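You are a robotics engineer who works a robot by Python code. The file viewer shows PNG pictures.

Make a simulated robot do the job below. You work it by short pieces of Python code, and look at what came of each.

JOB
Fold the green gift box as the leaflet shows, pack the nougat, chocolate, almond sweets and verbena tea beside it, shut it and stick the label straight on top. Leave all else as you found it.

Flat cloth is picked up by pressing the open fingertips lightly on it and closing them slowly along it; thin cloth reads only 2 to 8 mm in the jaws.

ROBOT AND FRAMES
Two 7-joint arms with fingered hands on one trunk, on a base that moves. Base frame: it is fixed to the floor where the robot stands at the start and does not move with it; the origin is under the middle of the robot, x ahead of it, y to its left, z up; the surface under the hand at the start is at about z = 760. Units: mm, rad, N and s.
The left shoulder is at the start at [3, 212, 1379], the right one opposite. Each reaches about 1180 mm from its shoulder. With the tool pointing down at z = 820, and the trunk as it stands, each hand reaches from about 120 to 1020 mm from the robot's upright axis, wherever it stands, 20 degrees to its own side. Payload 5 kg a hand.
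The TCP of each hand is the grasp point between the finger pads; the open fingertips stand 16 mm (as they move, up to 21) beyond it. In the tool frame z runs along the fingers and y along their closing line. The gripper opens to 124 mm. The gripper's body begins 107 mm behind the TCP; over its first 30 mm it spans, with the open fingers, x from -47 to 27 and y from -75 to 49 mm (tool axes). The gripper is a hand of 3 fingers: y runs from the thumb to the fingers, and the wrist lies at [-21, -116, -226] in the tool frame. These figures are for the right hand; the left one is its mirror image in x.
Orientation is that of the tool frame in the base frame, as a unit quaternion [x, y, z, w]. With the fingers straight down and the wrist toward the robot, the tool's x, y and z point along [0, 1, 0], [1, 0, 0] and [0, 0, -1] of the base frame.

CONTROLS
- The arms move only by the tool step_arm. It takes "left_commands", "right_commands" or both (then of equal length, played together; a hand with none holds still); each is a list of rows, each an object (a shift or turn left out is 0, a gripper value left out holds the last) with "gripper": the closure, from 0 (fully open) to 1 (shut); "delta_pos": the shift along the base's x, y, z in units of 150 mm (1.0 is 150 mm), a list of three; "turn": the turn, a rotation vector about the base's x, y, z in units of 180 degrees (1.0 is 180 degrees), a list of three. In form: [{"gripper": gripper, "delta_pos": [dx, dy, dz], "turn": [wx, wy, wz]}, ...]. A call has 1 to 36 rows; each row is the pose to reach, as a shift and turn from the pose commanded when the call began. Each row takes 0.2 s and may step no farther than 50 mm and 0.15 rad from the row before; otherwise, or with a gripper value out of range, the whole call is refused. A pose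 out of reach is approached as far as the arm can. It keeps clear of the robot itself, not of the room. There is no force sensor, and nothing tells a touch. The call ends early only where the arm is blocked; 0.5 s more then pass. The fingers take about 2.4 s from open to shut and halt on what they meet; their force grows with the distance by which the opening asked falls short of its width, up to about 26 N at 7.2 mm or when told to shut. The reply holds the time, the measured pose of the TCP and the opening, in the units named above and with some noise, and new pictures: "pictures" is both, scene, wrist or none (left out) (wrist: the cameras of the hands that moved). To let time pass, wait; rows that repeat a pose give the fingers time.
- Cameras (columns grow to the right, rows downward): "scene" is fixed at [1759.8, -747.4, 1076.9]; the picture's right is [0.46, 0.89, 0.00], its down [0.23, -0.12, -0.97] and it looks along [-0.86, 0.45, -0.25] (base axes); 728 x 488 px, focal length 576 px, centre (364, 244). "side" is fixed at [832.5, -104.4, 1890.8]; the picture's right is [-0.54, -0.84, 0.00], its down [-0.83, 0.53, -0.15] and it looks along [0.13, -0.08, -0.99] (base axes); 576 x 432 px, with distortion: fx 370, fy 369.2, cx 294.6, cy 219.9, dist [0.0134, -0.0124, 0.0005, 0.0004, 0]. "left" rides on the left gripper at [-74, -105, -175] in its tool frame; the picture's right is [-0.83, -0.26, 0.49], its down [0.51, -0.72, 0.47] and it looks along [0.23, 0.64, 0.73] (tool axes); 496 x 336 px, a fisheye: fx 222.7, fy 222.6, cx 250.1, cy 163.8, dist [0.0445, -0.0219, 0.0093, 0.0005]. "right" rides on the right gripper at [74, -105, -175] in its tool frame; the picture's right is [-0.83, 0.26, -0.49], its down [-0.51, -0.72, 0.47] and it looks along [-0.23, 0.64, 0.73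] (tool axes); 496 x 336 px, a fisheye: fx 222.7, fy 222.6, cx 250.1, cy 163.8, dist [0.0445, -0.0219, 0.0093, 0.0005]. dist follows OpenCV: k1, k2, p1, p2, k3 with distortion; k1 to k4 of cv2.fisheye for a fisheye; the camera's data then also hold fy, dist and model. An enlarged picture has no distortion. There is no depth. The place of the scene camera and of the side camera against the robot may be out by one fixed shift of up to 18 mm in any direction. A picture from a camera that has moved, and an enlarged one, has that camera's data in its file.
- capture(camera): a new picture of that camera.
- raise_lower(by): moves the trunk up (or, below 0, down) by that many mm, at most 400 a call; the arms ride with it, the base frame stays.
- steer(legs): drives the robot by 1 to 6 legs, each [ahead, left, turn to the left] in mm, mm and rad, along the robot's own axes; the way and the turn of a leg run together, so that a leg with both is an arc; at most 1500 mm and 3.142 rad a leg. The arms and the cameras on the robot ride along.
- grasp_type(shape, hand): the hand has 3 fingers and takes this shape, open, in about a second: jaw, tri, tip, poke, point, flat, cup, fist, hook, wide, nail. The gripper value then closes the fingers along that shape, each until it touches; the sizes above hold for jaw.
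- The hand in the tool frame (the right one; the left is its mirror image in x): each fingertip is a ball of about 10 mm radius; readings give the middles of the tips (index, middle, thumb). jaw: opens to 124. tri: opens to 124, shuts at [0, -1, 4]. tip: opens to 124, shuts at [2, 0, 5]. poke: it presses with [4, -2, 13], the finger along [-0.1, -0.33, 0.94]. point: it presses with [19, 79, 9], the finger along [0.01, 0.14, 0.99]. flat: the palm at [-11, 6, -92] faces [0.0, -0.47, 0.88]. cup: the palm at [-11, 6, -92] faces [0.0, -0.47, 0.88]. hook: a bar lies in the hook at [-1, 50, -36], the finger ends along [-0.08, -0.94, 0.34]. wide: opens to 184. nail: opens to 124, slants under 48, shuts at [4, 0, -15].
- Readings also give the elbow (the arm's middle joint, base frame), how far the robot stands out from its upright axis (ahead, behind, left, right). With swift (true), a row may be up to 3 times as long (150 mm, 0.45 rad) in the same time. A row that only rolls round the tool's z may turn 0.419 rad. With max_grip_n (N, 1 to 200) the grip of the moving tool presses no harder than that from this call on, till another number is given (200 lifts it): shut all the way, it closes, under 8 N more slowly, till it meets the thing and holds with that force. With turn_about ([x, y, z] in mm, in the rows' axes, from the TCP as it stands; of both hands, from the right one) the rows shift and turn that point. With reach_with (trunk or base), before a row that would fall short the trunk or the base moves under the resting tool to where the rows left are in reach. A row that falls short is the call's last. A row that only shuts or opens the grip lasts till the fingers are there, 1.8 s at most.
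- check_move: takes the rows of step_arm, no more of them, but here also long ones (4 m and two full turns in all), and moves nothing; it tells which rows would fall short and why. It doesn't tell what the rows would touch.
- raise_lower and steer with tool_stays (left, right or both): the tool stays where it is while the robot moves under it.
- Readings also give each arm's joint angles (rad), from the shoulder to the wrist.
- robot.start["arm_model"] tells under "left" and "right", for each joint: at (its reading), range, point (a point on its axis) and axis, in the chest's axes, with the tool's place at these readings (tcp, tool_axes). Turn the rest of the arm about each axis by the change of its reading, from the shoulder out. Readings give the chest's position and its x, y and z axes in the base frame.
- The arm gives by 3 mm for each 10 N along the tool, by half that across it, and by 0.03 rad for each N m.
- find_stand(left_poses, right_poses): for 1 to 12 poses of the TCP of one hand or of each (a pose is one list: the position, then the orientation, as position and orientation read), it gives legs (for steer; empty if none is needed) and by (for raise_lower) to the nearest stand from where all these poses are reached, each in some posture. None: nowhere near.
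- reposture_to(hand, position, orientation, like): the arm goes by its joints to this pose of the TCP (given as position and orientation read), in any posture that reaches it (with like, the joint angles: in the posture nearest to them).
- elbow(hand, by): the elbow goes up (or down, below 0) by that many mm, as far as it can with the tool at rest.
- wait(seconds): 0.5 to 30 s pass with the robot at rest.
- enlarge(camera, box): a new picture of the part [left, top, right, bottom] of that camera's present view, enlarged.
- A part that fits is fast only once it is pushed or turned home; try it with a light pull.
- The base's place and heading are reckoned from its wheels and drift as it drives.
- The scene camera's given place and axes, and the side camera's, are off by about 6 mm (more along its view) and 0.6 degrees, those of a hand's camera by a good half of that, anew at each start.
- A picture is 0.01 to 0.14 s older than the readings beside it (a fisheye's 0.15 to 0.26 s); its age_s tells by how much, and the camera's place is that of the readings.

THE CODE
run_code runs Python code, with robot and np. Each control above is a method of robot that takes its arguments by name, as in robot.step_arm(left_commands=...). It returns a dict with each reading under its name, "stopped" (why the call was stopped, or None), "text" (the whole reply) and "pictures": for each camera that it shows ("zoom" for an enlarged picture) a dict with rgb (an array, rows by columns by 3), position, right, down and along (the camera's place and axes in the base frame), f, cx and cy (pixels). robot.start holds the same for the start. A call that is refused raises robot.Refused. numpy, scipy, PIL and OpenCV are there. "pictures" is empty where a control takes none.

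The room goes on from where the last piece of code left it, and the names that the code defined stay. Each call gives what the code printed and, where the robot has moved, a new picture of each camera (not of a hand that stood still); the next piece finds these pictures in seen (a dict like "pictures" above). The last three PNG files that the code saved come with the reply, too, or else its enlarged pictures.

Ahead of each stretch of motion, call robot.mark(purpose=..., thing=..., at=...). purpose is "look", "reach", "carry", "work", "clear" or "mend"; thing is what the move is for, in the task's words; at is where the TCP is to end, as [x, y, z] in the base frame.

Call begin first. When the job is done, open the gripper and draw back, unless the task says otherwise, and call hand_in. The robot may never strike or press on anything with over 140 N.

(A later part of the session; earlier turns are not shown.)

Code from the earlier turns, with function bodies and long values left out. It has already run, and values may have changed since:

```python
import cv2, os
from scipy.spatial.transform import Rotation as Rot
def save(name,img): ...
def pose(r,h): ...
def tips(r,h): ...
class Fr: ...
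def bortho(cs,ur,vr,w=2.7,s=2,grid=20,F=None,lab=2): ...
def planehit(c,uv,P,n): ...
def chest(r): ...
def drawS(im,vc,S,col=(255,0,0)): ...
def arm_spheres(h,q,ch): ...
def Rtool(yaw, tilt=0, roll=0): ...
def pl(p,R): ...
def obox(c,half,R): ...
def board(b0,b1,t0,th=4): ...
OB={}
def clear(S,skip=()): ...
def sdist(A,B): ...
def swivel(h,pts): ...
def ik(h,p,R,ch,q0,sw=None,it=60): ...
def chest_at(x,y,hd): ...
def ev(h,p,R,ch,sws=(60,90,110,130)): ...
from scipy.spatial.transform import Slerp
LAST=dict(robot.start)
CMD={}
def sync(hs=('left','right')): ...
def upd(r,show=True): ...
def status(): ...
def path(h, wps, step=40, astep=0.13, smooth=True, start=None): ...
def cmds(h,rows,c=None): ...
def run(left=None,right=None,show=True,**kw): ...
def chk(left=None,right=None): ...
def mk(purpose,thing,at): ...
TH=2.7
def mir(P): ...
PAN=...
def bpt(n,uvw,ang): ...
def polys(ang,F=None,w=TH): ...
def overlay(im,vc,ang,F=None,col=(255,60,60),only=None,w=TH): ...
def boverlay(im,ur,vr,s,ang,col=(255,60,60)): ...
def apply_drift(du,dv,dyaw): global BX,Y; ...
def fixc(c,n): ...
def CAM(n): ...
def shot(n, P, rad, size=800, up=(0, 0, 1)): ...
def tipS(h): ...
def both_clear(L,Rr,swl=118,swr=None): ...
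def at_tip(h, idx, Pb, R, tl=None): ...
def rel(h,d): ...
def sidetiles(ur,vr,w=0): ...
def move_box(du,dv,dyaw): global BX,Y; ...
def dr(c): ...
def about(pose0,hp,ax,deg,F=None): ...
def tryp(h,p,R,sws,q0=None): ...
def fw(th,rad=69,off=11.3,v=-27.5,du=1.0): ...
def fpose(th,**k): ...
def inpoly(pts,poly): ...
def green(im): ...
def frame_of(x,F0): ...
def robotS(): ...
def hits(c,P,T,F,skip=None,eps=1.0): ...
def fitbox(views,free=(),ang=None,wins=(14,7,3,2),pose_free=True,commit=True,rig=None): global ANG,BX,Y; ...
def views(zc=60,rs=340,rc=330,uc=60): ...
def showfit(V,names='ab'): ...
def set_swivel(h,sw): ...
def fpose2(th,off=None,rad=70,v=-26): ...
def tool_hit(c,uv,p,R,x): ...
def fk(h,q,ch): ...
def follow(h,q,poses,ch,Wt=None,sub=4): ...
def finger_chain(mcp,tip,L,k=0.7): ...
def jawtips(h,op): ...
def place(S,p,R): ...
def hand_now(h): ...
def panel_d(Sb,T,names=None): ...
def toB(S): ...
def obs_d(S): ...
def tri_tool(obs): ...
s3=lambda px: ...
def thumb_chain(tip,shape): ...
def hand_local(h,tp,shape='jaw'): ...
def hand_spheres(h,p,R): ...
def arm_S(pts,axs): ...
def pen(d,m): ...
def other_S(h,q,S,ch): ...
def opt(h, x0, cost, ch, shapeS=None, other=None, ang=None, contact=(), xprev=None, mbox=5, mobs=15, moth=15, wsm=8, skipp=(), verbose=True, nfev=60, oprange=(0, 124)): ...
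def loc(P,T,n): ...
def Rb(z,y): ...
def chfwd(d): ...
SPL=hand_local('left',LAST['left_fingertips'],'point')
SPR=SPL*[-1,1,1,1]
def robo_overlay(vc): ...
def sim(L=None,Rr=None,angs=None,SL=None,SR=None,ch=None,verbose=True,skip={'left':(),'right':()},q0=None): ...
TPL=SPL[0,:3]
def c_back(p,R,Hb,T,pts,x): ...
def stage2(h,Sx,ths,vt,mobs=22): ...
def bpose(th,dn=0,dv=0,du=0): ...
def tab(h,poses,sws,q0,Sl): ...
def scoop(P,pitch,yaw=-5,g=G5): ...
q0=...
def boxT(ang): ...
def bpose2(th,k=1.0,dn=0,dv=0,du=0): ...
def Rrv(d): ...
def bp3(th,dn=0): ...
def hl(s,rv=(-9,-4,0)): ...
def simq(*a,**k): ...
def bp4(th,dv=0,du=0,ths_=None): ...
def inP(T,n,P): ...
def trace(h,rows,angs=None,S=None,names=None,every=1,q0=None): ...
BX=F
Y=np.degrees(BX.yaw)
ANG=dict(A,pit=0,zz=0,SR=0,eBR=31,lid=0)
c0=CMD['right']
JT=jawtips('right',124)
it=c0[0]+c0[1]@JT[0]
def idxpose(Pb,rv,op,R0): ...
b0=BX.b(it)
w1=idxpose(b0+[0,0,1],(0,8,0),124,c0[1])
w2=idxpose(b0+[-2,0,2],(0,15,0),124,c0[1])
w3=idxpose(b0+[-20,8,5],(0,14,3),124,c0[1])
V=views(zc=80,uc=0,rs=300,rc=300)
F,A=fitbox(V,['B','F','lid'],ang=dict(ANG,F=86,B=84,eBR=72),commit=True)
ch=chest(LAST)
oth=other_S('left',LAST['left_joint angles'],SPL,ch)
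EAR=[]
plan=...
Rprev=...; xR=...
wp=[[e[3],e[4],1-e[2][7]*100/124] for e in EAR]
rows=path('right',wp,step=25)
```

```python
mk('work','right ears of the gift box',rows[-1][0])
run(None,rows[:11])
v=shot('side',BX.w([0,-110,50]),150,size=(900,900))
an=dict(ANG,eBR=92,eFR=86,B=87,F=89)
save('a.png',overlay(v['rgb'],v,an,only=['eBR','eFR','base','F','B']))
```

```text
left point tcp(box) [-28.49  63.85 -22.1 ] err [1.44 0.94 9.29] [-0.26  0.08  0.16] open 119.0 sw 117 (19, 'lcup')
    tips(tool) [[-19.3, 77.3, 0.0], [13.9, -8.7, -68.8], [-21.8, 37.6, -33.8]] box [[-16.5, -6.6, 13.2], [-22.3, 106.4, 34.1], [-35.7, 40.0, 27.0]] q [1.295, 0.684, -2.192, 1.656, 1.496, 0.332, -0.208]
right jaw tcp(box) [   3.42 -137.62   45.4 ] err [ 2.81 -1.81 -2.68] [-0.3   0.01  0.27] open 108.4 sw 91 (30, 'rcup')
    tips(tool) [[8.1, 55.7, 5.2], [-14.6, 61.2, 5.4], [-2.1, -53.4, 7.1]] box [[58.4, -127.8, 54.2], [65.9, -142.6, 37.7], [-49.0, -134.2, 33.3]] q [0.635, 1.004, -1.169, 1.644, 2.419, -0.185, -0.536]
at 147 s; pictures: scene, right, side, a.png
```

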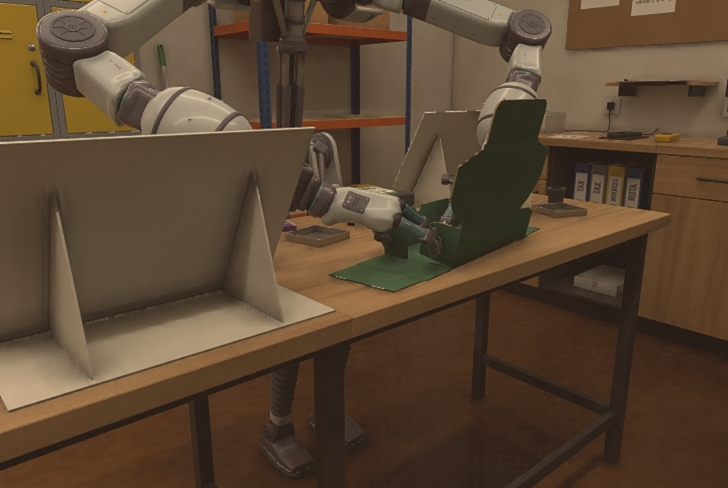

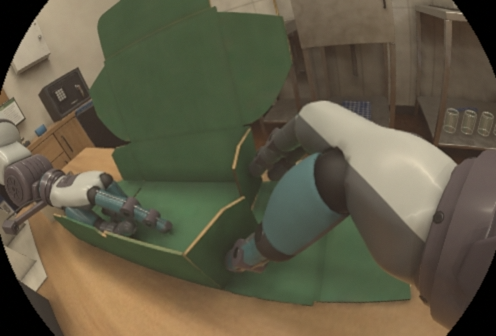

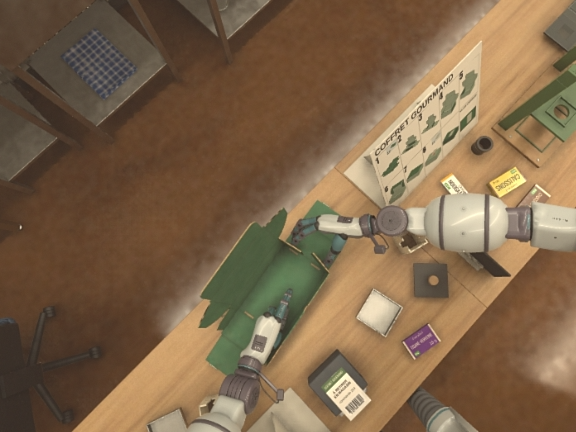

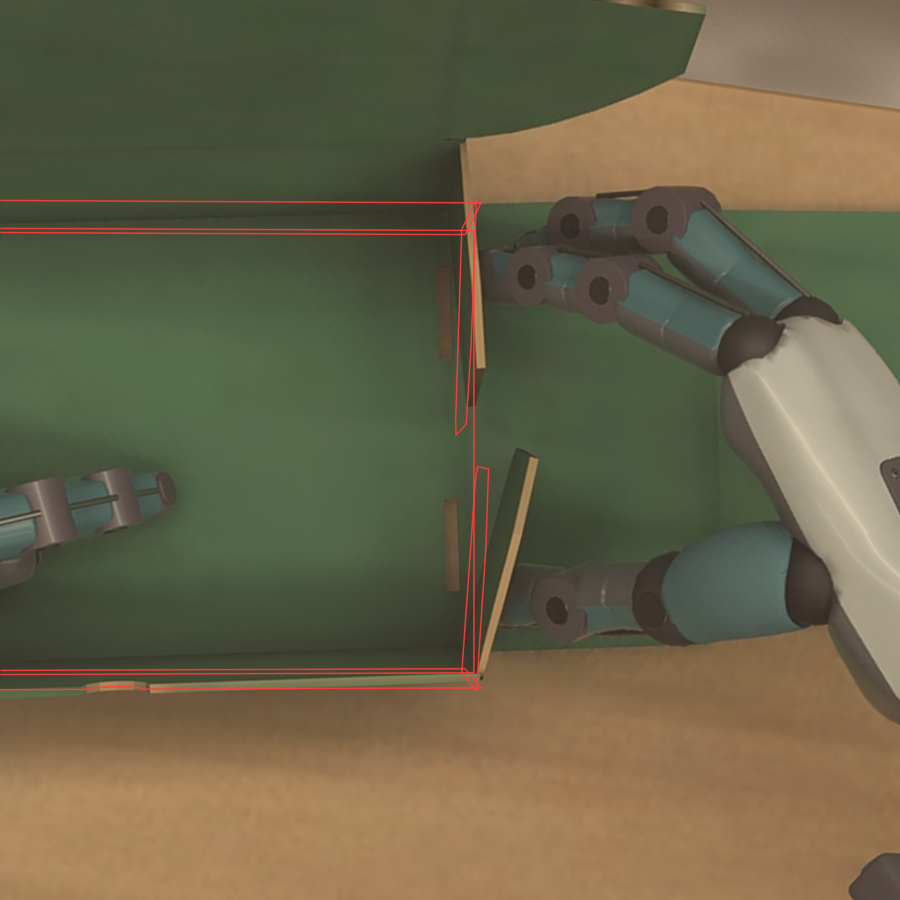

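```python
g46=1-46/124
R1=EAR[3][4];R1=Rb((0.0,0.68,-0.73),(1,0.05,0.06));J=jawtips('right',46)
def mid_pose(u,v,w,R): return [BX.w([u,v,w])-R@((J[0]+J[2])/2),R,g46]
w1=mid_pose(0,-176,47,R1)
rows=path('right',[w1],step=20)
_=trace('right',rows,angs=dict(ANG,eBR=58,eFR=50),names=['F','eFR','eBR','dR','B','SR','IR'])
mk('mend','right ears of the gift box',w1[0])
run(None,rows+[w1]*3)
V=views(zc=80,uc=0,rs=300,rc=300)
F,A=fitbox(V,['B','F','lid'],ang=dict(ANG,F=88,B=84,eBR=58,eFR=50,lid=-1),commit=True)
save('a.png',overlay(V[0]['rgb'],V[0],A,F));save('b.png',overlay(V[1]['rgb'],V[1],A,F))
```

```text
0 g0.70 sw94 q6 -0.18 e0 rcup 41 s50 i [  28. -142.   53.] t [ -28. -149.   43.] [('eFR', -11, 17), ('eBR', -11, 1), ('SR', 23, 8)]
1 g0.67 sw97 q6 -0.19 e0 leaflet 35 s50 i [  30. -156.   52.] t [ -30. -165.   43.] [('eFR', -8, 16), ('eBR', -5, 0), ('SR', 22, 8)]
2 g0.63 sw99 q6 -0.21 e0 leaflet 31 s50 i [  32. -171.   51.] t [ -32. -181.   43.] [('eFR', 7, 16), ('eBR', 8, 0), ('SR', 22, 8)]
left point tcp(box) [-27.01  62.96 -22.7 ] err [2.92 0.05 8.69] [-0.26  0.19  0.13] open 119.0 sw 117 (19, 'lcup')
    tips(tool) [[-19.3, 77.3, 0.0], [13.9, -8.7, -68.8], [-23.2, 38.2, -34.3]] box [[-15.0, -7.5, 12.6], [-20.7, 105.5, 33.4], [-35.2, 38.3, 27.3]] q [1.297, 0.682, -2.194, 1.655, 1.492, 0.333, -0.202]
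right jaw tcp(box) [   0.61 -182.69   47.8 ] err [ 0.05 -1.23  0.76] [ 0.21 -0.17  0.03] open 44.4 sw 98 (29, 'leaflet')
    tips(tool) [[7.9, 31.7, 4.8], [-16.2, 31.7, 5.4], [-1.2, -32.9, 3.8]] box [[31.6, -171.9, 51.5], [33.5, -189.0, 34.6], [-32.1, -182.8, 42.4]] q [0.808, 1.07, -1.353, 1.632, 2.32, -0.218, -0.405]
fit [4.24 1.98 1.84] {'B': 80.5, 'F': 86.3, 'lid': -0.9} med res 0.35 {'F': 38, 'B': 2, 'tuck': 46, 'eBL': 15, 'dL': 35, 'SL': 4, 'IL': 32, 'eBR': 3, 'eFR': 2, 'dR': 29, 'SR': 43, 'IR': 46, 'lid': 4, 'spR': 1}
at 149 s; pictures: scene, right, side, a.png, b.png
```

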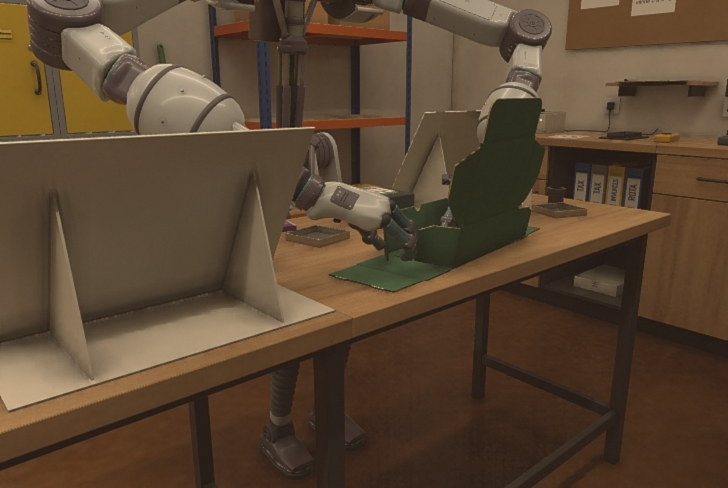

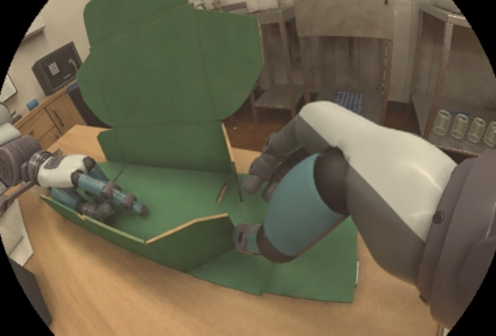

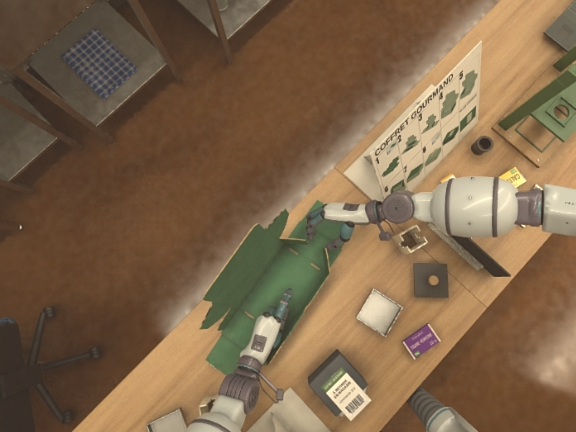

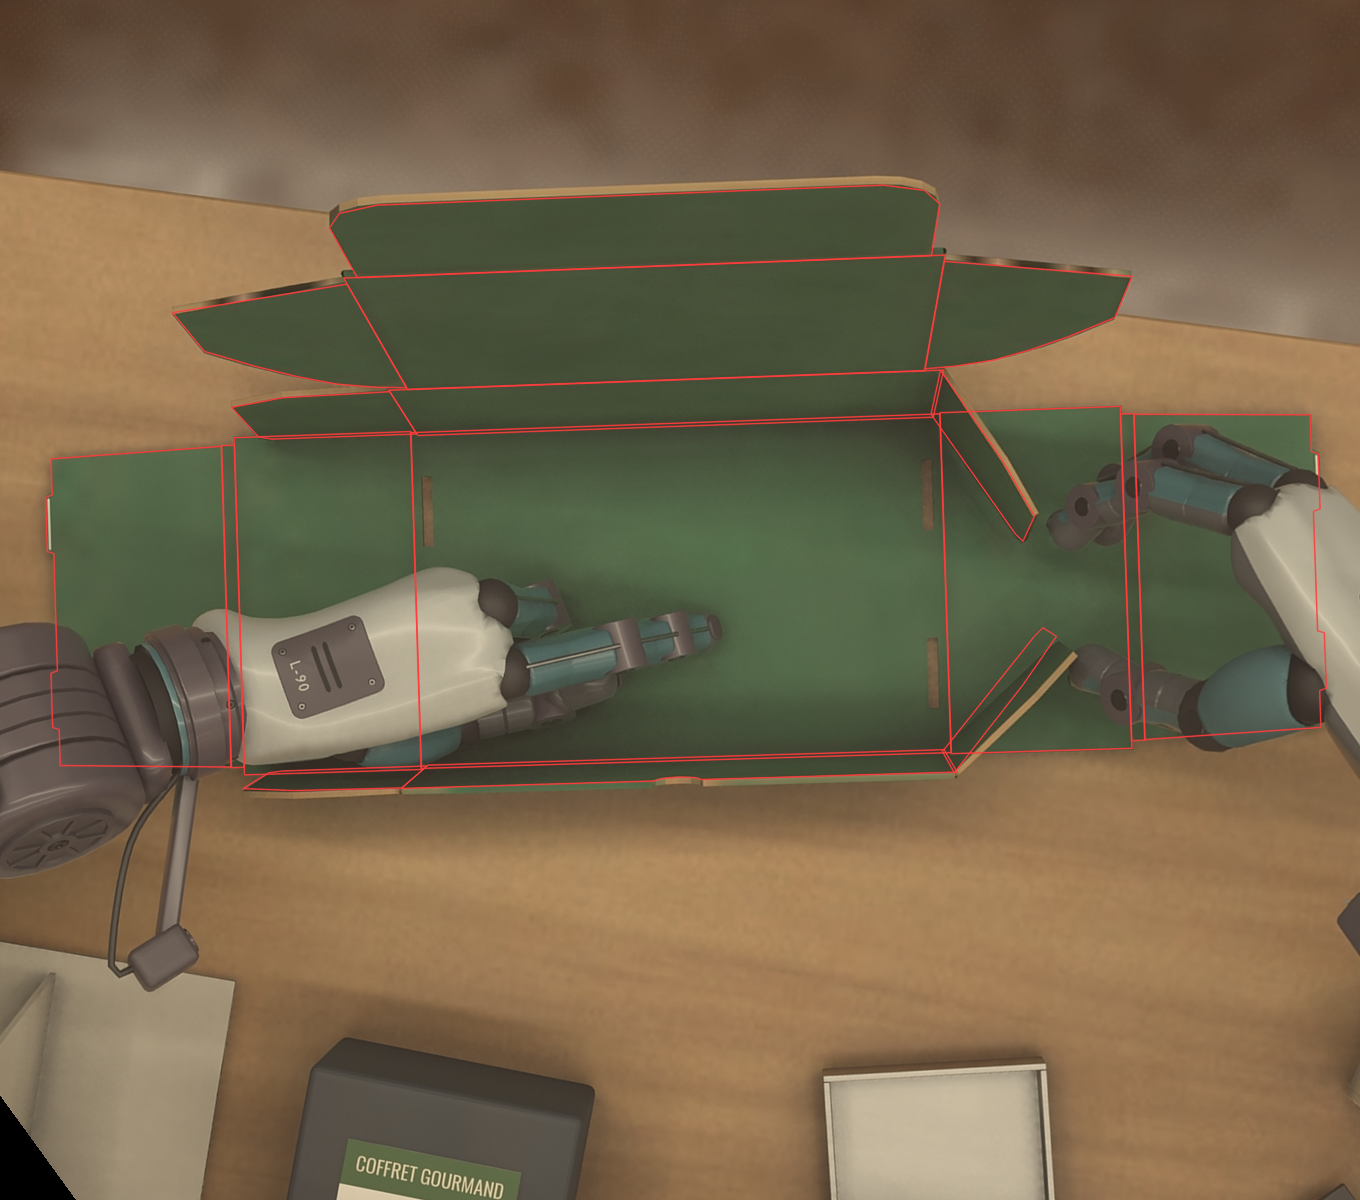

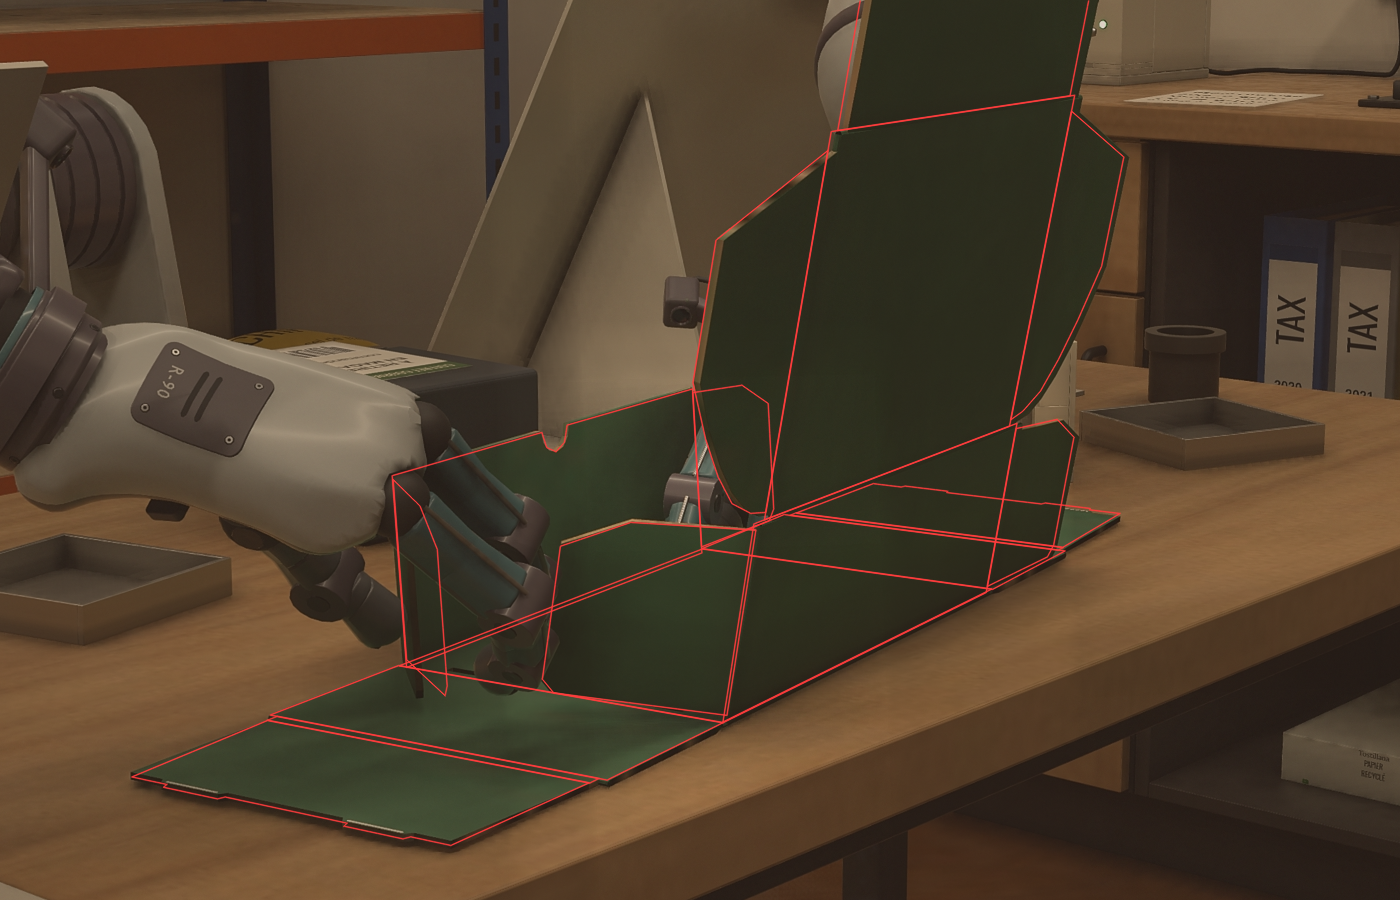

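```python
ANG.update(eBR=58,eFR=41)
op=58;J=jawtips('right',op);R1=Rb((0.0,0.68,-0.73),(1,0.05,0.06))
def mid_pose(u,v,w,R): return [BX.w([u,v,w])-R@((J[0]+J[2])/2),R,1-op/124]
R2=Rb((0.04,0.70,-0.71),(1,0.0,0.06))
w0=mid_pose(-3,-180,46,R1);w1=mid_pose(-2,-160,45,R1);w2=mid_pose(0,-125,44,R2);w3=mid_pose(1,-96,43,R2)
rows=[w0,w0]+path('right',[w1,w2,w3],step=14,start=w0)
_=trace('right',rows,names=['F','dR','B','SR','IR'])
mk('work','right ears of the gift box',w3[0])
run(None,rows)
v=shot('side',BX.w([0,-90,50]),150,size=(900,900))
an=dict(ANG,eBR=128,eFR=128)
save('a.png',overlay(v['rgb'],v,an,only=['eBR','eFR','base','F','B']))
```

```text
0 g0.53 sw97 q6 -0.27 e0 leaflet 18 s50 i [  35. -174.   50.] t [ -41. -186.   42.] [('SR', 21, 8), ('IR', 25, 8), ('dR', 55, 4)]
1 g0.53 sw97 q6 -0.27 e0 leaflet 18 s50 i [  35. -174.   50.] t [ -41. -186.   42.] [('SR', 21, 8), ('IR', 25, 8), ('dR', 55, 4)]
2 g0.53 sw98 q6 -0.24 e0 leaflet 20 s50 i [  36. -162.   50.] t [ -41. -174.   41.] [('SR', 20, 8), ('IR', 31, 8), ('dR', 48, 4)]
3 g0.53 sw98 q6 -0.21 e0 leaflet 25 s50 i [  37. -151.   49.] t [ -40. -161.   41.] [('SR', 20, 8), ('IR', 40, 8), ('dR', 41, 4)]
4 g0.53 sw98 q6 -0.17 e0 leaflet 33 s50 i [  37. -139.   49.] t [ -39. -149.   40.] [('SR', 19, 8), ('dR', 36, 4), ('B', 38, 2)]
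5 g0.53 sw99 q6 -0.12 e0 table 22 s8 i [  38. -128.   49.] t [ -39. -136.   40.] [('SR', 19, 8), ('F', 31, 18), ('B', 32, 2)]
6 g0.53 sw99 q6 -0.08 e0 table 21 s8 i [  39. -117.   48.] t [ -38. -123.   39.] [('SR', 19, 8), ('F', 23, 18), ('B', 25, 10)]
7 g0.53 sw100 q6 -0.05 e0 table 21 s8 i [  39. -105.   48.] t [ -38. -111.   39.] [('B', 18, 10), ('SR', 18, 8), ('F', 19, 18)]
8 g0.53 sw101 q6 -0.01 e0 table 20 s8 i [ 40. -93.  48.] t [-38. -99.  38.] [('B', 15, 10), ('F', 18, 18), ('SR', 20, 8)]
left point tcp(box) [-29.35  61.77 -22.6 ] err [ 2.84 -0.23  8.79] [-0.26  0.2   0.13] open 119.0 sw 117 (19, 'lcup')
    tips(tool) [[-19.3, 77.3, 0.0], [13.9, -8.7, -68.8], [-23.2, 38.2, -34.3]] box [[-19.6, -9.0, 12.7], [-21.7, 104.1, 33.5], [-38.4, 37.4, 27.4]] q [1.295, 0.681, -2.194, 1.653, 1.492, 0.333, -0.202]
right jaw tcp(box) [   1.12 -102.82   43.3 ] err [-0.15 -1.34  0.42] [-0.05  0.01  0.16] open 56.7 sw 101 (60, 'rcup')
    tips(tool) [[8.6, 38.0, 4.4], [-15.2, 39.0, 4.1], [0.0, -40.4, 4.0]] box [[38.8, -93.4, 48.4], [40.9, -110.6, 32.0], [-39.1, -100.2, 38.1]] q [0.981, 0.986, -1.611, 1.686, 2.246, -0.024, -0.232]
at 152 s; pictures: scene, right, side, a.png
```

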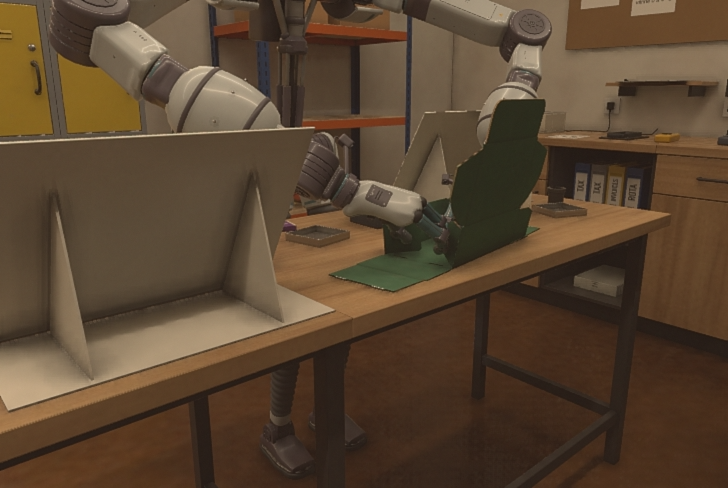

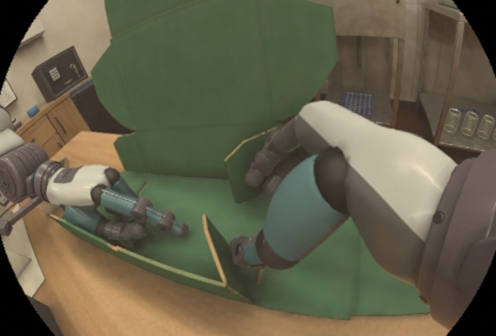

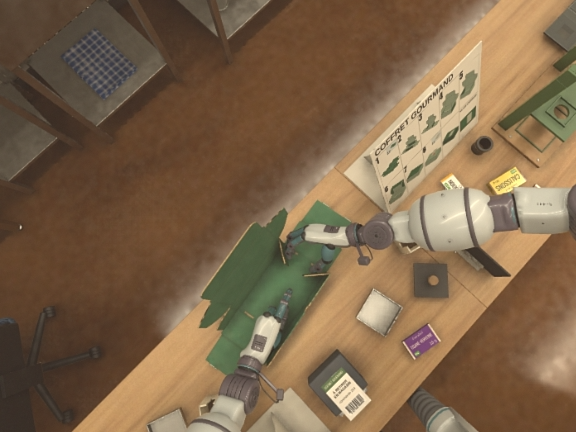

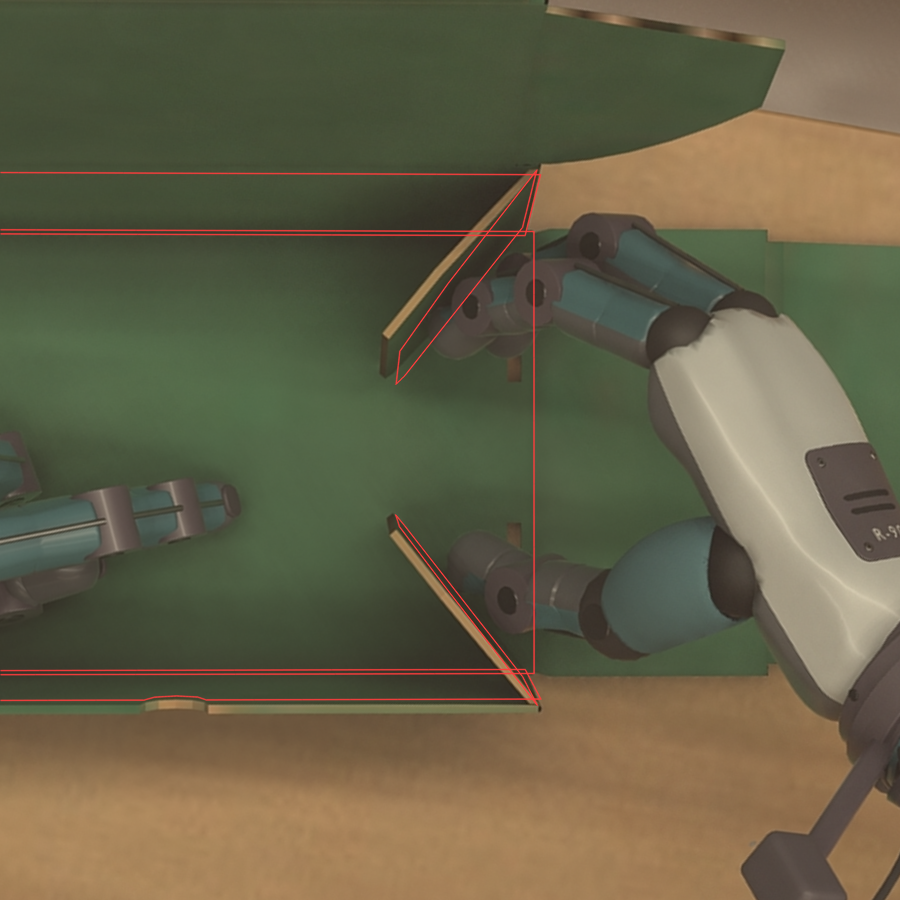

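```python
def topmap(extra=None,name='a.png',s=0.9,c0=(750,-100),size=(1100,1100),F=None,ang=None):
    im=np.full((size[1],size[0],3),255,np.uint8);F=F or BX
    def px(P): P=np.atleast_2d(P);return np.c_[size[0]/2-(P[:,1]-c0[1])*s,size[1]/2-(P[:,0]-c0[0])*s]
    for n,(c,hf,R) in OB.items():
        C=np.array([c+R@(hf*np.array([a,b,d])) for a in(-1,1) for b in(-1,1) for d in(-1,1)])
        hull=cv2.convexHull(px(C).astype(np.int32));cv2.polylines(im,[hull],True,(120,80,0),1,cv2.LINE_AA)
        top=C[C[:,2]>C[:,2].max()-10]
        if n in('lstand','leaflet'): cv2.polylines(im,[px(top).astype(np.int32)],True,(255,0,0),2)
        cv2.putText(im,n,tuple(px(c)[0].astype(int).tolist()),0,.45,(0,0,0),1)
    for n,P in polys(ang or ANG,F,TH).items(): cv2.polylines(im,[px(P).astype(np.int32)],True,(0,150,0),1,cv2.LINE_AA)
    for S,col in extra or []:
        for a in S: cv2.circle(im,tuple(px(a[:3])[0].astype(int).tolist()),int(a[3]*s),col,1,cv2.LINE_AA)
    for x in range(200,1400,100): cv2.putText(im,str(x),(2,int(px([x,0,0])[0,1])),0,.4,(0,0,255),1)
    for y in range(-700,600,100): cv2.putText(im,str(y),(int(px([0,y,0])[0,0]),12),0,.4,(0,0,255),1)
    save(name,im)
ch=chest(LAST)
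topmap([(other_S('left',LAST['left_joint angles'],SPL,ch),(0,0,255)),(other_S('right',LAST['right_joint angles'],hand_local('right',LAST['right_fingertips']),ch),(255,0,255))],ang=dict(ANG,eBR=87,eFR=85))
print(BX.O,Y,LAST['robot x, y, heading'],LAST['chest position'],LAST['trunk travel left (down, up)'])
for n in('lstand','leaflet'):
    c,hf,R=OB[n];print(n,[BX.b(c+R@(hf*np.array([a,b,0]))).round().tolist() for a in(-1,1) for b in(-1,1)])
```

```text
[839.51 -48.16 759.3 ] 22.812810785418772 [276.9, -142.1, 0.244] [263.8, -146.9, 1381.2] [-564.0, -1.0]
lstand [[-343.0, 247.0, 0.0], [-216.0, 221.0, 266.0], [-261.0, 648.0, 0.0], [-134.0, 622.0, 266.0]]
leaflet [[-136.0, -374.0, 0.0], [6.0, -398.0, 265.0], [-207.0, -789.0, 0.0], [-65.0, -813.0, 265.0]]
at 152 s; pictures: a.png
```

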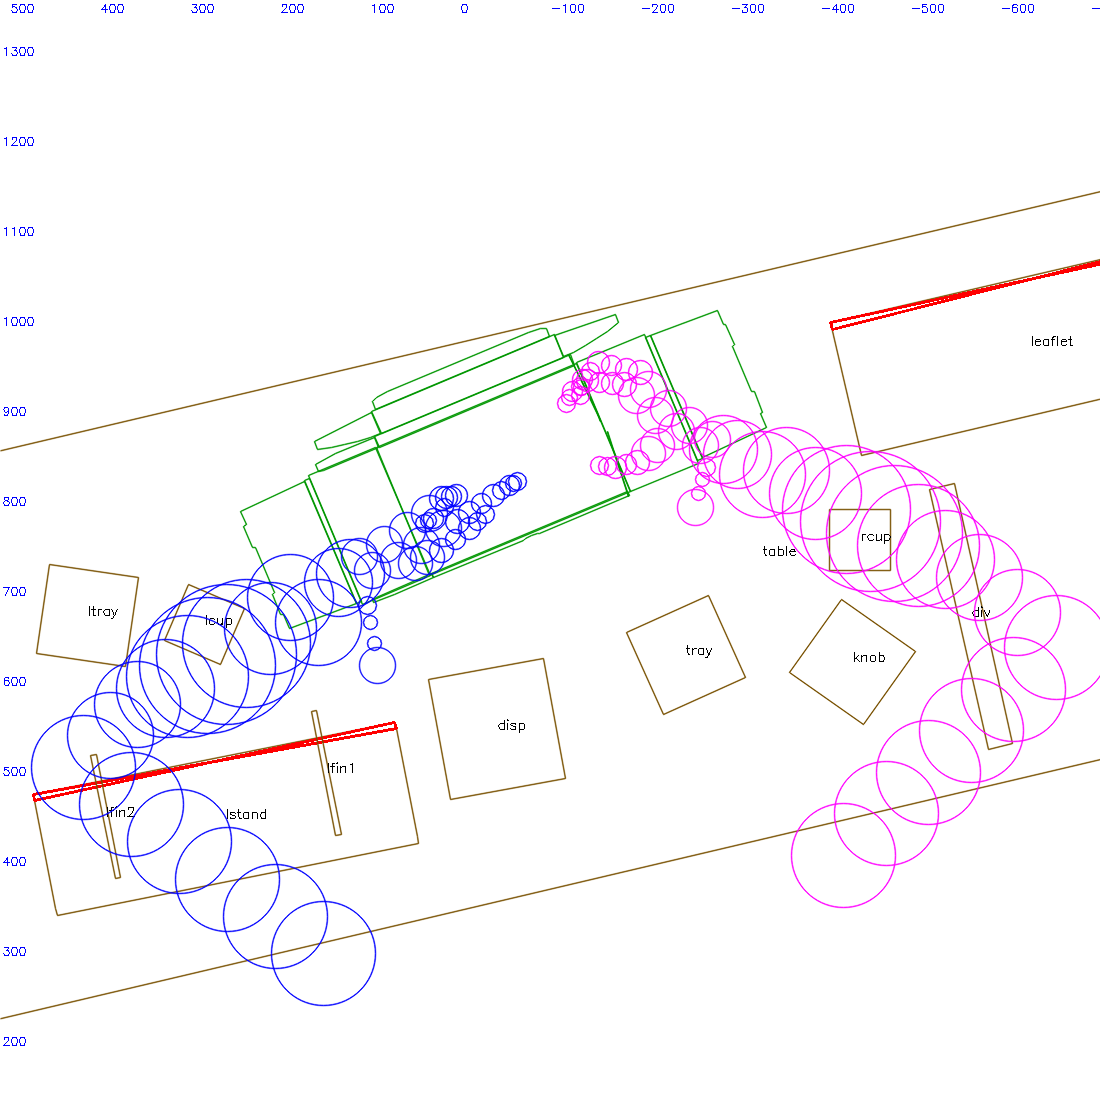

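```python
ANG.update(eBR=87,eFR=85,B=82,F=87)
TPR=TPL*[-1,1,1]
ch=chest(LAST)
# right holder
def costH(p,R,Hb,T,pts,x):
    return np.r_[(BX.b(p+R@TPR)-[-5,25,12.7])*[1,1,5],(R[:,2]@BX.R-[0,0.26,-0.966])*[15,80,80],(R[:,1]@BX.R)[0]*15]
best=None
for s in range(6):
    q0,e=ik('right',*([BX.w([-5,-50,0]),Rb((0,.26,-.97),(0,.97,.26))]),ch,LAST['right_joint angles'],40+15*s)
    x,p,R,Hb=opt('right',np.r_[q0,.5],costH,ch,shapeS=SPR,contact=[(i,-3) for i in range(3)],mbox=10,mobs=20,wsm=2,oprange=(50,50))
    print(Hb[0].round(),R[:,2]@BX.R,R[:,1]@BX.R)
    if s==2: HR=(x,p,R)
othR=other_S('right',HR[0][:7],SPR,ch)
def earsweep(n,sg,x0,Rprev):
    out=[];x=x0
    for e,hh,off in ((0,26,22),(0,26,10.3),(30,29,10.3),(60,33,10.3),(90,37,10.3),(112,39,10.3),(132,40,10.3)):
        an=dict(ANG);an[n]=e
        if n=='eFL': an['eBL']=86
        def cost(p,R,Hb,T,pts,x):
            l=inP(T,n,Hb)
            return np.r_[(l[0]-[sg*(77+hh),176-e*.04,-off])*[1,1,5],Rot.from_matrix(R@Rprev.T).as_rotvec()*20]
        x,p,R,Hb=opt('left',x,cost,ch,shapeS=SPL,other=othR,ang=an,contact=[(i,-1) for i in range(3)]+[(3,2),(4,2)],mbox=7,mobs=25,wsm=6,oprange=(50,50))
        Rprev=R;out.append((e,x,p,R));print(n,e,Hb[0,:3].round(),'z',R[:,2]@BX.R,'y',R[:,1]@BX.R)
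    return out
Rs=Rb((0.05,-0.2,-0.98),(0.3,-0.93,0.2))
q0,e=ik('left',BX.w([100,176,28])-Rs@TPL,Rs,ch,LAST['left_joint angles'],110)
EB=earsweep('eBL',1,np.r_[q0,.5],Rs)
q0,e=ik('left',BX.w([-100,176,28])-Rs@TPL,Rs,ch,LAST['left_joint angles'],125)
EF=earsweep('eFL',-1,np.r_[q0,.5],Rs)
```

```text
Traceback (most recent call last):
  File "code97", line 10, in <module>
    x,p,R,Hb=opt('right',np.r_[q0,.5],costH,ch,shapeS=SPR,contact=[(i,-3) for i in range(3)],mbox=10,mobs=20,wsm=2,oprange=(50,50))
             ~~~^^^^^^^^^^^^^^^^^^^^^^^^^^^^^^^^^^^^^^^^^^^^^^^^^^^^^^^^^^^^^^^^^^^^^^^^^^^^^^^^^^^^^^^^^^^^^^^^^^^^^^^^^^^^^^^^^^^
  File "code55", line 26, in opt
    T=boxT(ang);rg=AMn[h]['rg'];names=[n for n in PAN if n not in skipp]
  File "code74", line 5, in boxT
    R=Rot.from_rotvec(np.radians([-ang.get('rol',0),-ang.get('pit',0),0])).as_matrix();c=np.array([0,0,0.])
                                   ^^^^^^^
AttributeError: 'NoneType' object has no attribute 'get'
at 152 s; pictures: none, as the robot has not moved
```

```python
_boxT0=boxT
def boxT(ang=None): return _boxT0(ANG if ang is None else ang)
for s in (0,2,4):
    q0,e=ik('right',*([BX.w([-5,-50,0]),Rb((0,.26,-.97),(0,.97,.26))]),ch,LAST['right_joint angles'],40+15*s)
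    x,p,R,Hb=opt('right',np.r_[q0,.5],costH,ch,shapeS=SPR,contact=[(i,-3) for i in range(3)],mbox=10,mobs=20,wsm=2,oprange=(50,50))
    print(Hb[0].round(),R[:,2]@BX.R,R[:,1]@BX.R)
    if s==2: HR=(x,p,R)
othR=other_S('right',HR[0][:7],SPR,ch)
def earsweep(n,sg,x0,Rprev):
    out=[];x=x0
    for e,hh,off in ((0,26,22),(0,26,10.3),(30,29,10.3),(60,33,10.3),(90,37,10.3),(112,39,10.3),(132,40,10.3)):
        an=dict(ANG);an[n]=e
        if n=='eFL': an['eBL']=86
        def cost(p,R,Hb,T,pts,x):
            l=inP(T,n,Hb)
            return np.r_[(l[0]-[sg*(77+hh),176-e*.04,-off])*[1,1,5],Rot.from_matrix(R@Rprev.T).as_rotvec()*20]
        x,p,R,Hb=opt('left',x,cost,ch,shapeS=SPL,other=othR,ang=an,contact=[(i,-1) for i in range(3)]+[(3,2),(4,2)],mbox=7,mobs=25,wsm=6,oprange=(50,50))
        Rprev=R;out.append((e,x,p,R));print(n,e,Hb[0,:3].round(),'z',R[:,2]@BX.R,'y',R[:,1]@BX.R)
    return out
Rs=Rb((0.05,-0.2,-0.98),(0.3,-0.93,0.2))
q0,e=ik('left',BX.w([100,176,28])-Rs@TPL,Rs,ch,LAST['left_joint angles'],110)
EB=earsweep('eBL',1,np.r_[q0,.5],Rs)
q0,e=ik('left',BX.w([-100,176,28])-Rs@TPL,Rs,ch,LAST['left_joint angles'],125)
EF=earsweep('eFL',-1,np.r_[q0,.5],Rs)
```

```text
q [ 0.53  0.42 -0.52  1.37  1.42 -1.37 -1.52  0.5 ] sw 39 | box 10 s22 eBR | obs 3 s0 table | oth 1000 wrist [  29. -212.  191.]
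[-5. 26. 13. 10.] [ 0.07  0.23 -0.97] [-0.05  0.97  0.23]
   q [ 0.78  0.64 -1.07  1.37  1.81 -1.04 -1.54  0.5 ] sw 69 | box 10 s22 eBR | obs 3 s0 table | oth 1000 wrist [  29. -212.  191.]
[-5. 26. 13. 10.] [ 0.07  0.23 -0.97] [-0.05  0.97  0.23]
   q [ 1.18  0.7  -1.73  1.37  2.35 -0.74 -1.75  0.5 ] sw 99 | box 10 s21 eFR | obs 3 s0 table | oth 1000 wrist [  29. -212.  191.]
[-5. 26. 13. 10.] [ 0.07  0.23 -0.97] [-0.05  0.97  0.23]
   q [ 1.26  0.92 -1.87  1.5  -0.61  0.33  1.68  0.5 ] sw 110 | box 2 s4 eBL | obs 14 s0 table | oth 166 wrist [ 72. 412. 205.]
eBL 0 [104. 176.  24.] z [ 0.05 -0.2  -0.98] y [ 0.3  -0.93  0.2 ]
   q [ 1.3   0.86 -1.91  1.36 -0.56  0.59  1.77  0.5 ] sw 112 | box 2 s3 eBL | obs 15 s0 table | oth 159 wrist [117. 414. 205.]
eBL 0 [ 92. 176.  25.] z [-0.18 -0.2  -0.96] y [ 0.28 -0.95  0.14]
   q [ 1.3   0.9  -1.92  1.45 -0.57  0.56  1.78  0.5 ] sw 112 | box 0 s0 eBL | obs 23 s0 table | oth 143 wrist [ 92. 413. 210.]
eBL 30 [ 63. 173.  33.] z [-0.19 -0.21 -0.96] y [ 0.27 -0.95  0.15]
   q [ 1.31  0.91 -1.94  1.52 -0.59  0.52  1.81  0.5 ] sw 112 | box 0 s0 eBL | obs 30 s0 table | oth 120 wrist [ 72. 398. 213.]
eBL 60 [ 40. 156.  40.] z [-0.2  -0.22 -0.95] y [ 0.26 -0.95  0.16]
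   q [ 1.33  0.89 -1.95  1.55 -0.59  0.48  1.84  0.5 ] sw 111 | box 0 s0 eBL | obs 36 s0 table | oth 94 wrist [ 63. 373. 216.]
eBL 90 [ 28. 130.  46.] z [-0.2  -0.23 -0.95] y [ 0.26 -0.95  0.17]
   q [ 1.33  0.86 -1.96  1.55 -0.59  0.46  1.86  0.5 ] sw 111 | box 0 s0 eBL | obs 37 s0 table | oth 75 wrist [ 64. 353. 216.]
eBL 112 [ 29. 109.  47.] z [-0.2  -0.24 -0.95] y [ 0.25 -0.95  0.18]
   q [ 1.31  0.86 -1.94  1.59 -0.59  0.36  1.85  0.5 ] sw 109 | box 13 s24 dL | obs 37 s0 table | oth 62 wrist [ 49. 341. 212.]
eBL 132 [36. 91. 47.] z [-0.15 -0.27 -0.95] y [ 0.3  -0.93  0.22]
   q [ 1.57  0.95 -2.33  1.9   1.95 -0.27 -0.83  0.5 ] sw 122 | box 2 s4 eFL | obs 33 s48 lstand | oth 159 wrist [-55. 373. 246.]
eFL 0 [-102.  176.   26.] z [-0.14 -0.   -0.99] y [ 0.12 -0.99 -0.01]
   q [ 1.54  0.98 -2.25  1.94  1.51 -0.28 -0.72  0.5 ] sw 118 | box 1 s3 eFL | obs 33 s48 lstand | oth 153 wrist [-62. 362. 261.]
eFL 0 [-90. 176.  27.] z [ 0.12  0.02 -0.99] y [-0.07 -1.   -0.03]
   q [ 1.55  0.96 -2.23  1.9   1.54 -0.3  -0.73  0.5 ] sw 117 | box -0 s2 eFL | obs 21 s0 table | oth 138 wrist [-38. 355. 268.]
eFL 30 [-60. 173.  31.] z [ 0.13  0.03 -0.99] y [-0.06 -1.   -0.04]
   q [ 1.55  0.92 -2.21  1.86  1.57 -0.31 -0.72  0.5 ] sw 116 | box -0 s2 eFL | obs 27 s0 table | oth 116 wrist [-18. 338. 274.]
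eFL 60 [-36. 156.  37.] z [ 0.14  0.04 -0.99] y [-0.05 -1.   -0.04]
   q [ 1.55  0.87 -2.19  1.84  1.57 -0.32 -0.69  0.5 ] sw 116 | box -1 s2 eFL | obs 31 s0 table | oth 89 wrist [ -5. 313. 277.]
eFL 90 [-25. 130.  41.] z [ 0.14  0.03 -0.99] y [-0.06 -1.   -0.04]
   q [ 1.55  0.83 -2.18  1.83  1.57 -0.31 -0.67  0.5 ] sw 115 | box -1 s2 eFL | obs 33 s0 table | oth 69 wrist [ -3. 294. 277.]
eFL 112 [-25. 109.  43.] z [ 0.13  0.02 -0.99] y [-0.07 -1.   -0.03]
   q [ 1.54  0.81 -2.17  1.83  1.57 -0.31 -0.65  0.5 ] sw 114 | box -1 s2 eFL | obs 34 s0 table | oth 55 wrist [ -5. 280. 275.]
eFL 132 [-32.  91.  44.] z [ 0.12  0.   -0.99] y [-0.07 -1.   -0.01]
at 152 s; pictures: none, as the robot has not moved
```

```python
def earpt(n,e,hh,r,off,an=None):
    a=dict(ANG if an is None else an);a[n]=e;T=boxT(a)[n];sg=1 if n[1]=='B' else -1;sv=1 if n[2]=='L' else -1
    return T[0]@np.array([sg*(77+hh),sv*(118+r),-off])+T[1]
def Rlean(inw,du,yaw,side=1):
    # finger leans inward (toward the box) by inw deg and toward +u by du deg; y about -v*side, turned by yaw
    z=np.array([np.sin(np.radians(du)),-side*np.sin(np.radians(inw)),-1.]);z[2]=-np.sqrt(1-z[0]**2-z[1]**2)
    return Rb(z,(np.sin(np.radians(yaw)),-side*np.cos(np.radians(yaw)),0))
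def tp(P,R): return [BX.w(P)-R@TPL,R,0.]
def leftears(RF,RB):
    cl=CMD['left'];t0=BX.b(cl[0]+cl[1]@TPL);Rm=Slerp([0,1],Rot.from_matrix([cl[1],RF]))
    a=[tp(t0+[0,8,40],Rm(.25).as_matrix()),tp([-35,100,98],Rm(.8).as_matrix()),tp([-88,176,100],RF),tp([-102,178,70],RF),tp(earpt('eFL',0,28,59,17),RF)]
    f=[tp(earpt('eFL',e,hh,r,of),RF) for e,hh,r,of in((20,30,59,9),(45,33,58,8),(70,36,57,8),(95,38,56,8),(115,39,55,8),(131,40,54,8))]
    Rm=Slerp([0,1],Rot.from_matrix([RF,RB]))
    b=[tp([-12,135,45],Rm(.2).as_matrix()),tp([45,205,42],Rm(.8).as_matrix()),tp([88,213,32],RB),tp([104,195,28],RB),tp(earpt('eBL',0,26,59,17),RB)]
    g=[tp(earpt('eBL',e,hh,r,of),RB) for e,hh,r,of in((20,28,59,9),(45,31,58,8),(70,34,57,8),(95,36,56,8),(115,37,55,8),(131,38,54,8))]
    return a,f,b,g
def evalpath(h,segs,S,angs,q0=None,skipn=5,ch=None):
    ch=ch or chest(LAST);q=LAST[h+'_joint angles'] if q0 is None else q0;out=[];st=None
    for seg,an in zip(segs,angs):
        rows=path(h,seg,step=30,start=st);st=rows[-1];qs=follow(h,q,[(a[0],a[1]) for a in rows],ch,sub=2);q=qs[-1];bo=(1e9,);bb=(1e9,);sws=[];er=0
        for i,(qq,a) in enumerate(zip(qs,rows)):
            p,R,pts,axs=fk(h,qq,ch);er=max(er,np.linalg.norm(p-a[0]));Sx=np.vstack([place(S if S is not None else hand_local(h,jawtips(h,124*(1-a[2]))),a[0],a[1]),arm_S(pts,axs)]);sws.append(swivel(h,pts))
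            od=obs_d(Sx);od[list(OB).index('table'),:23]+=25;j=np.unravel_index(np.argmin(od),od.shape);bo=min(bo,(round(od[j]),i,int(j[1]),list(OB)[j[0]]))
            pd=panel_d(toB(Sx),boxT(an[0]),[n for n in PAN if n not in an[1]]);pa=np.array(list(pd.values()));pa[:,:skipn]+=20;j=np.unravel_index(np.argmin(pa),pa.shape);bb=min(bb,(round(pa[j]),i,int(j[1]),list(pd)[j[0]]))
        out.append((bo,bb,round(min(sws)),round(max(sws)),round(er)))
    return out,q
AN4=[(ANG,('base',)),(ANG,('eFL',)),(dict(ANG,eFL=86),('eFL',)),(dict(ANG,eFL=86),('eBL',))]
res=[]
for inwF,duF,yF in((0,5,0),(8,5,0),(15,5,0),(8,-5,0),(15,-5,10),(0,-10,10)):
    RF=Rlean(inwF,duF,yF)
    for inwB,duB,yB in((12,-8,10),(22,-8,10),(12,0,20)):
        o,q=evalpath('left',leftears(RF,Rlean(inwB,duB,yB)),SPL,AN4);print((inwF,duF,yF),(inwB,duB,yB),o)
```

```text
(0, 5, 0) (12, -8, 10) [((-7, 9, 32, 'lstand'), (5, 0, 21, 'F'), 115, 123, 0), ((39, 0, 32, 'lstand'), (32, 4, 16, 'F'), 120, 129, 0), ((40, 7, 0, 'table'), (21, 7, 16, 'eBL'), 106, 120, 0), ((45, 0, 0, 'table'), (5, 4, 15, 'dL'), 106, 107, 0)]
(0, 5, 0) (22, -8, 10) [((-7, 9, 32, 'lstand'), (5, 0, 21, 'F'), 115, 123, 0), ((39, 0, 32, 'lstand'), (32, 4, 16, 'F'), 120, 129, 0), ((26, 4, 45, 'lstand'), (21, 7, 18, 'IL'), 101, 118, 0), ((19, 2, 45, 'lstand'), (5, 4, 15, 'dL'), 100, 102, 0)]
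(0, 5, 0) (12, 0, 20) [((-7, 9, 32, 'lstand'), (5, 0, 21, 'F'), 115, 123, 0), ((39, 0, 32, 'lstand'), (32, 4, 16, 'F'), 120, 129, 0), ((29, 4, 21, 'lcup'), (17, 7, 5, 'eBL'), 106, 122, 0), ((29, 1, 46, 'lstand'), (16, 4, 16, 'eFL'), 108, 115, 0)]
(8, 5, 0) (12, -8, 10) [((0, 9, 32, 'lstand'), (5, 0, 21, 'eFL'), 117, 134, 111), ((36, 1, 21, 'lcup'), (33, 4, 16, 'F'), 131, 135, 29), ((38, 4, 21, 'lcup'), (21, 7, 16, 'eBL'), 135, 142, 63), ((45, 0, 0, 'table'), (5, 4, 15, 'dL'), 135, 141, 0)]
(8, 5, 0) (22, -8, 10) [((0, 9, 32, 'lstand'), (5, 0, 21, 'eFL'), 117, 134, 111), ((36, 1, 21, 'lcup'), (33, 4, 16, 'F'), 131, 135, 29), ((25, 4, 21, 'lcup'), (21, 7, 18, 'IL'), 135, 145, 35), ((36, 2, 31, 'lcup'), (5, 4, 15, 'dL'), 135, 142, 0)]
(8, 5, 0) (12, 0, 20) [((0, 9, 32, 'lstand'), (5, 0, 21, 'eFL'), 117, 134, 111), ((36, 1, 21, 'lcup'), (33, 4, 16, 'F'), 131, 135, 29), ((26, 4, 21, 'lcup'), (17, 7, 5, 'eBL'), 133, 140, 19), ((45, 0, 0, 'table'), (16, 4, 16, 'eFL'), 122, 135, 0)]
(15, 5, 0) (12, -8, 10) [((0, 11, 47, 'lstand'), (5, 0, 21, 'eFL'), 118, 134, 67), ((23, 1, 21, 'lcup'), (31, 0, 18, 'IL'), 130, 136, 0), ((35, 3, 21, 'lcup'), (21, 7, 16, 'eBL'), 134, 142, 50), ((45, 0, 0, 'table'), (5, 4, 15, 'dL'), 135, 141, 0)]
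(15, 5, 0) (22, -8, 10) [((0, 11, 47, 'lstand'), (5, 0, 21, 'eFL'), 118, 134, 67), ((23, 1, 21, 'lcup'), (31, 0, 18, 'IL'), 130, 136, 0), ((24, 4, 22, 'lcup'), (21, 7, 18, 'IL'), 134, 145, 23), ((36, 2, 31, 'lcup'), (5, 4, 15, 'dL'), 135, 143, 0)]
(15, 5, 0) (12, 0, 20) [((0, 11, 47, 'lstand'), (5, 0, 21, 'eFL'), 118, 134, 67), ((23, 1, 21, 'lcup'), (31, 0, 18, 'IL'), 130, 136, 0), ((24, 4, 21, 'lcup'), (17, 7, 5, 'eBL'), 132, 140, 19), ((45, 0, 0, 'table'), (16, 4, 16, 'eFL'), 122, 136, 0)]
(8, -5, 0) (12, -8, 10) [((20, 9, 32, 'lstand'), (7, 0, 21, 'eFL'), 119, 135, 121), ((31, 0, 21, 'lcup'), (38, 0, 0, 'SL'), 134, 136, 9), ((40, 4, 21, 'lcup'), (21, 7, 16, 'eBL'), 135, 141, 0), ((45, 0, 0, 'table'), (5, 4, 15, 'dL'), 133, 138, 0)]
(8, -5, 0) (22, -8, 10) [((20, 9, 32, 'lstand'), (7, 0, 21, 'eFL'), 119, 135, 121), ((31, 0, 21, 'lcup'), (38, 0, 0, 'SL'), 134, 136, 9), ((27, 4, 21, 'lcup'), (21, 7, 18, 'IL'), 134, 136, 0), ((36, 2, 31, 'lcup'), (5, 4, 15, 'dL'), 128, 134, 0)]
(8, -5, 0) (12, 0, 20) [((20, 9, 32, 'lstand'), (7, 0, 21, 'eFL'), 119, 135, 121), ((31, 0, 21, 'lcup'), (38, 0, 0, 'SL'), 134, 136, 9), ((28, 4, 21, 'lcup'), (17, 7, 5, 'eBL'), 129, 134, 0), ((45, 0, 0, 'table'), (16, 4, 16, 'eFL'), 120, 128, 0)]
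(15, -5, 10) (12, -8, 10) [((-6, 11, 47, 'lstand'), (3, 0, 21, 'eFL'), 117, 134, 76), ((18, 0, 47, 'lstand'), (31, 4, 16, 'F'), 131, 137, 0), ((33, 3, 21, 'lcup'), (21, 7, 16, 'eBL'), 135, 142, 40), ((45, 0, 0, 'table'), (5, 4, 15, 'dL'), 135, 140, 0)]
(15, -5, 10) (22, -8, 10) [((-6, 11, 47, 'lstand'), (3, 0, 21, 'eFL'), 117, 134, 76), ((18, 0, 47, 'lstand'), (31, 4, 16, 'F'), 131, 137, 0), ((23, 3, 21, 'lcup'), (21, 7, 18, 'IL'), 134, 145, 13), ((36, 2, 31, 'lcup'), (5, 4, 15, 'dL'), 135, 142, 0)]
(15, -5, 10) (12, 0, 20) [((-6, 11, 47, 'lstand'), (3, 0, 21, 'eFL'), 117, 134, 76), ((18, 0, 47, 'lstand'), (31, 4, 16, 'F'), 131, 137, 0), ((24, 3, 21, 'lcup'), (17, 7, 5, 'eBL'), 133, 140, 4), ((45, 0, 0, 'table'), (16, 4, 16, 'eFL'), 122, 135, 0)]
(0, -10, 10) (12, -8, 10) [((9, 10, 32, 'lstand'), (5, 0, 21, 'F'), 116, 134, 208), ((47, 0, 0, 'table'), (33, 4, 16, 'F'), 133, 136, 116), ((40, 7, 0, 'table'), (21, 7, 16, 'eBL'), 133, 136, 36), ((45, 0, 0, 'table'), (5, 4, 15, 'dL'), 128, 132, 0)]
(0, -10, 10) (22, -8, 10) [((9, 10, 32, 'lstand'), (5, 0, 21, 'F'), 116, 134, 208), ((47, 0, 0, 'table'), (33, 4, 16, 'F'), 133, 136, 116), ((28, 4, 21, 'lcup'), (21, 7, 18, 'IL'), 128, 136, 21), ((36, 2, 31, 'lcup'), (5, 4, 15, 'dL'), 122, 127, 0)]
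(0, -10, 10) (12, 0, 20) [((9, 10, 32, 'lstand'), (5, 0, 21, 'F'), 116, 134, 208), ((47, 0, 0, 'table'), (33, 4, 16, 'F'), 133, 136, 116), ((30, 4, 21, 'lcup'), (17, 7, 5, 'eBL'), 125, 135, 32), ((45, 0, 0, 'table'), (16, 4, 16, 'eFL'), 119, 124, 0)]
at 152 s; pictures: none, as the robot has not moved
```

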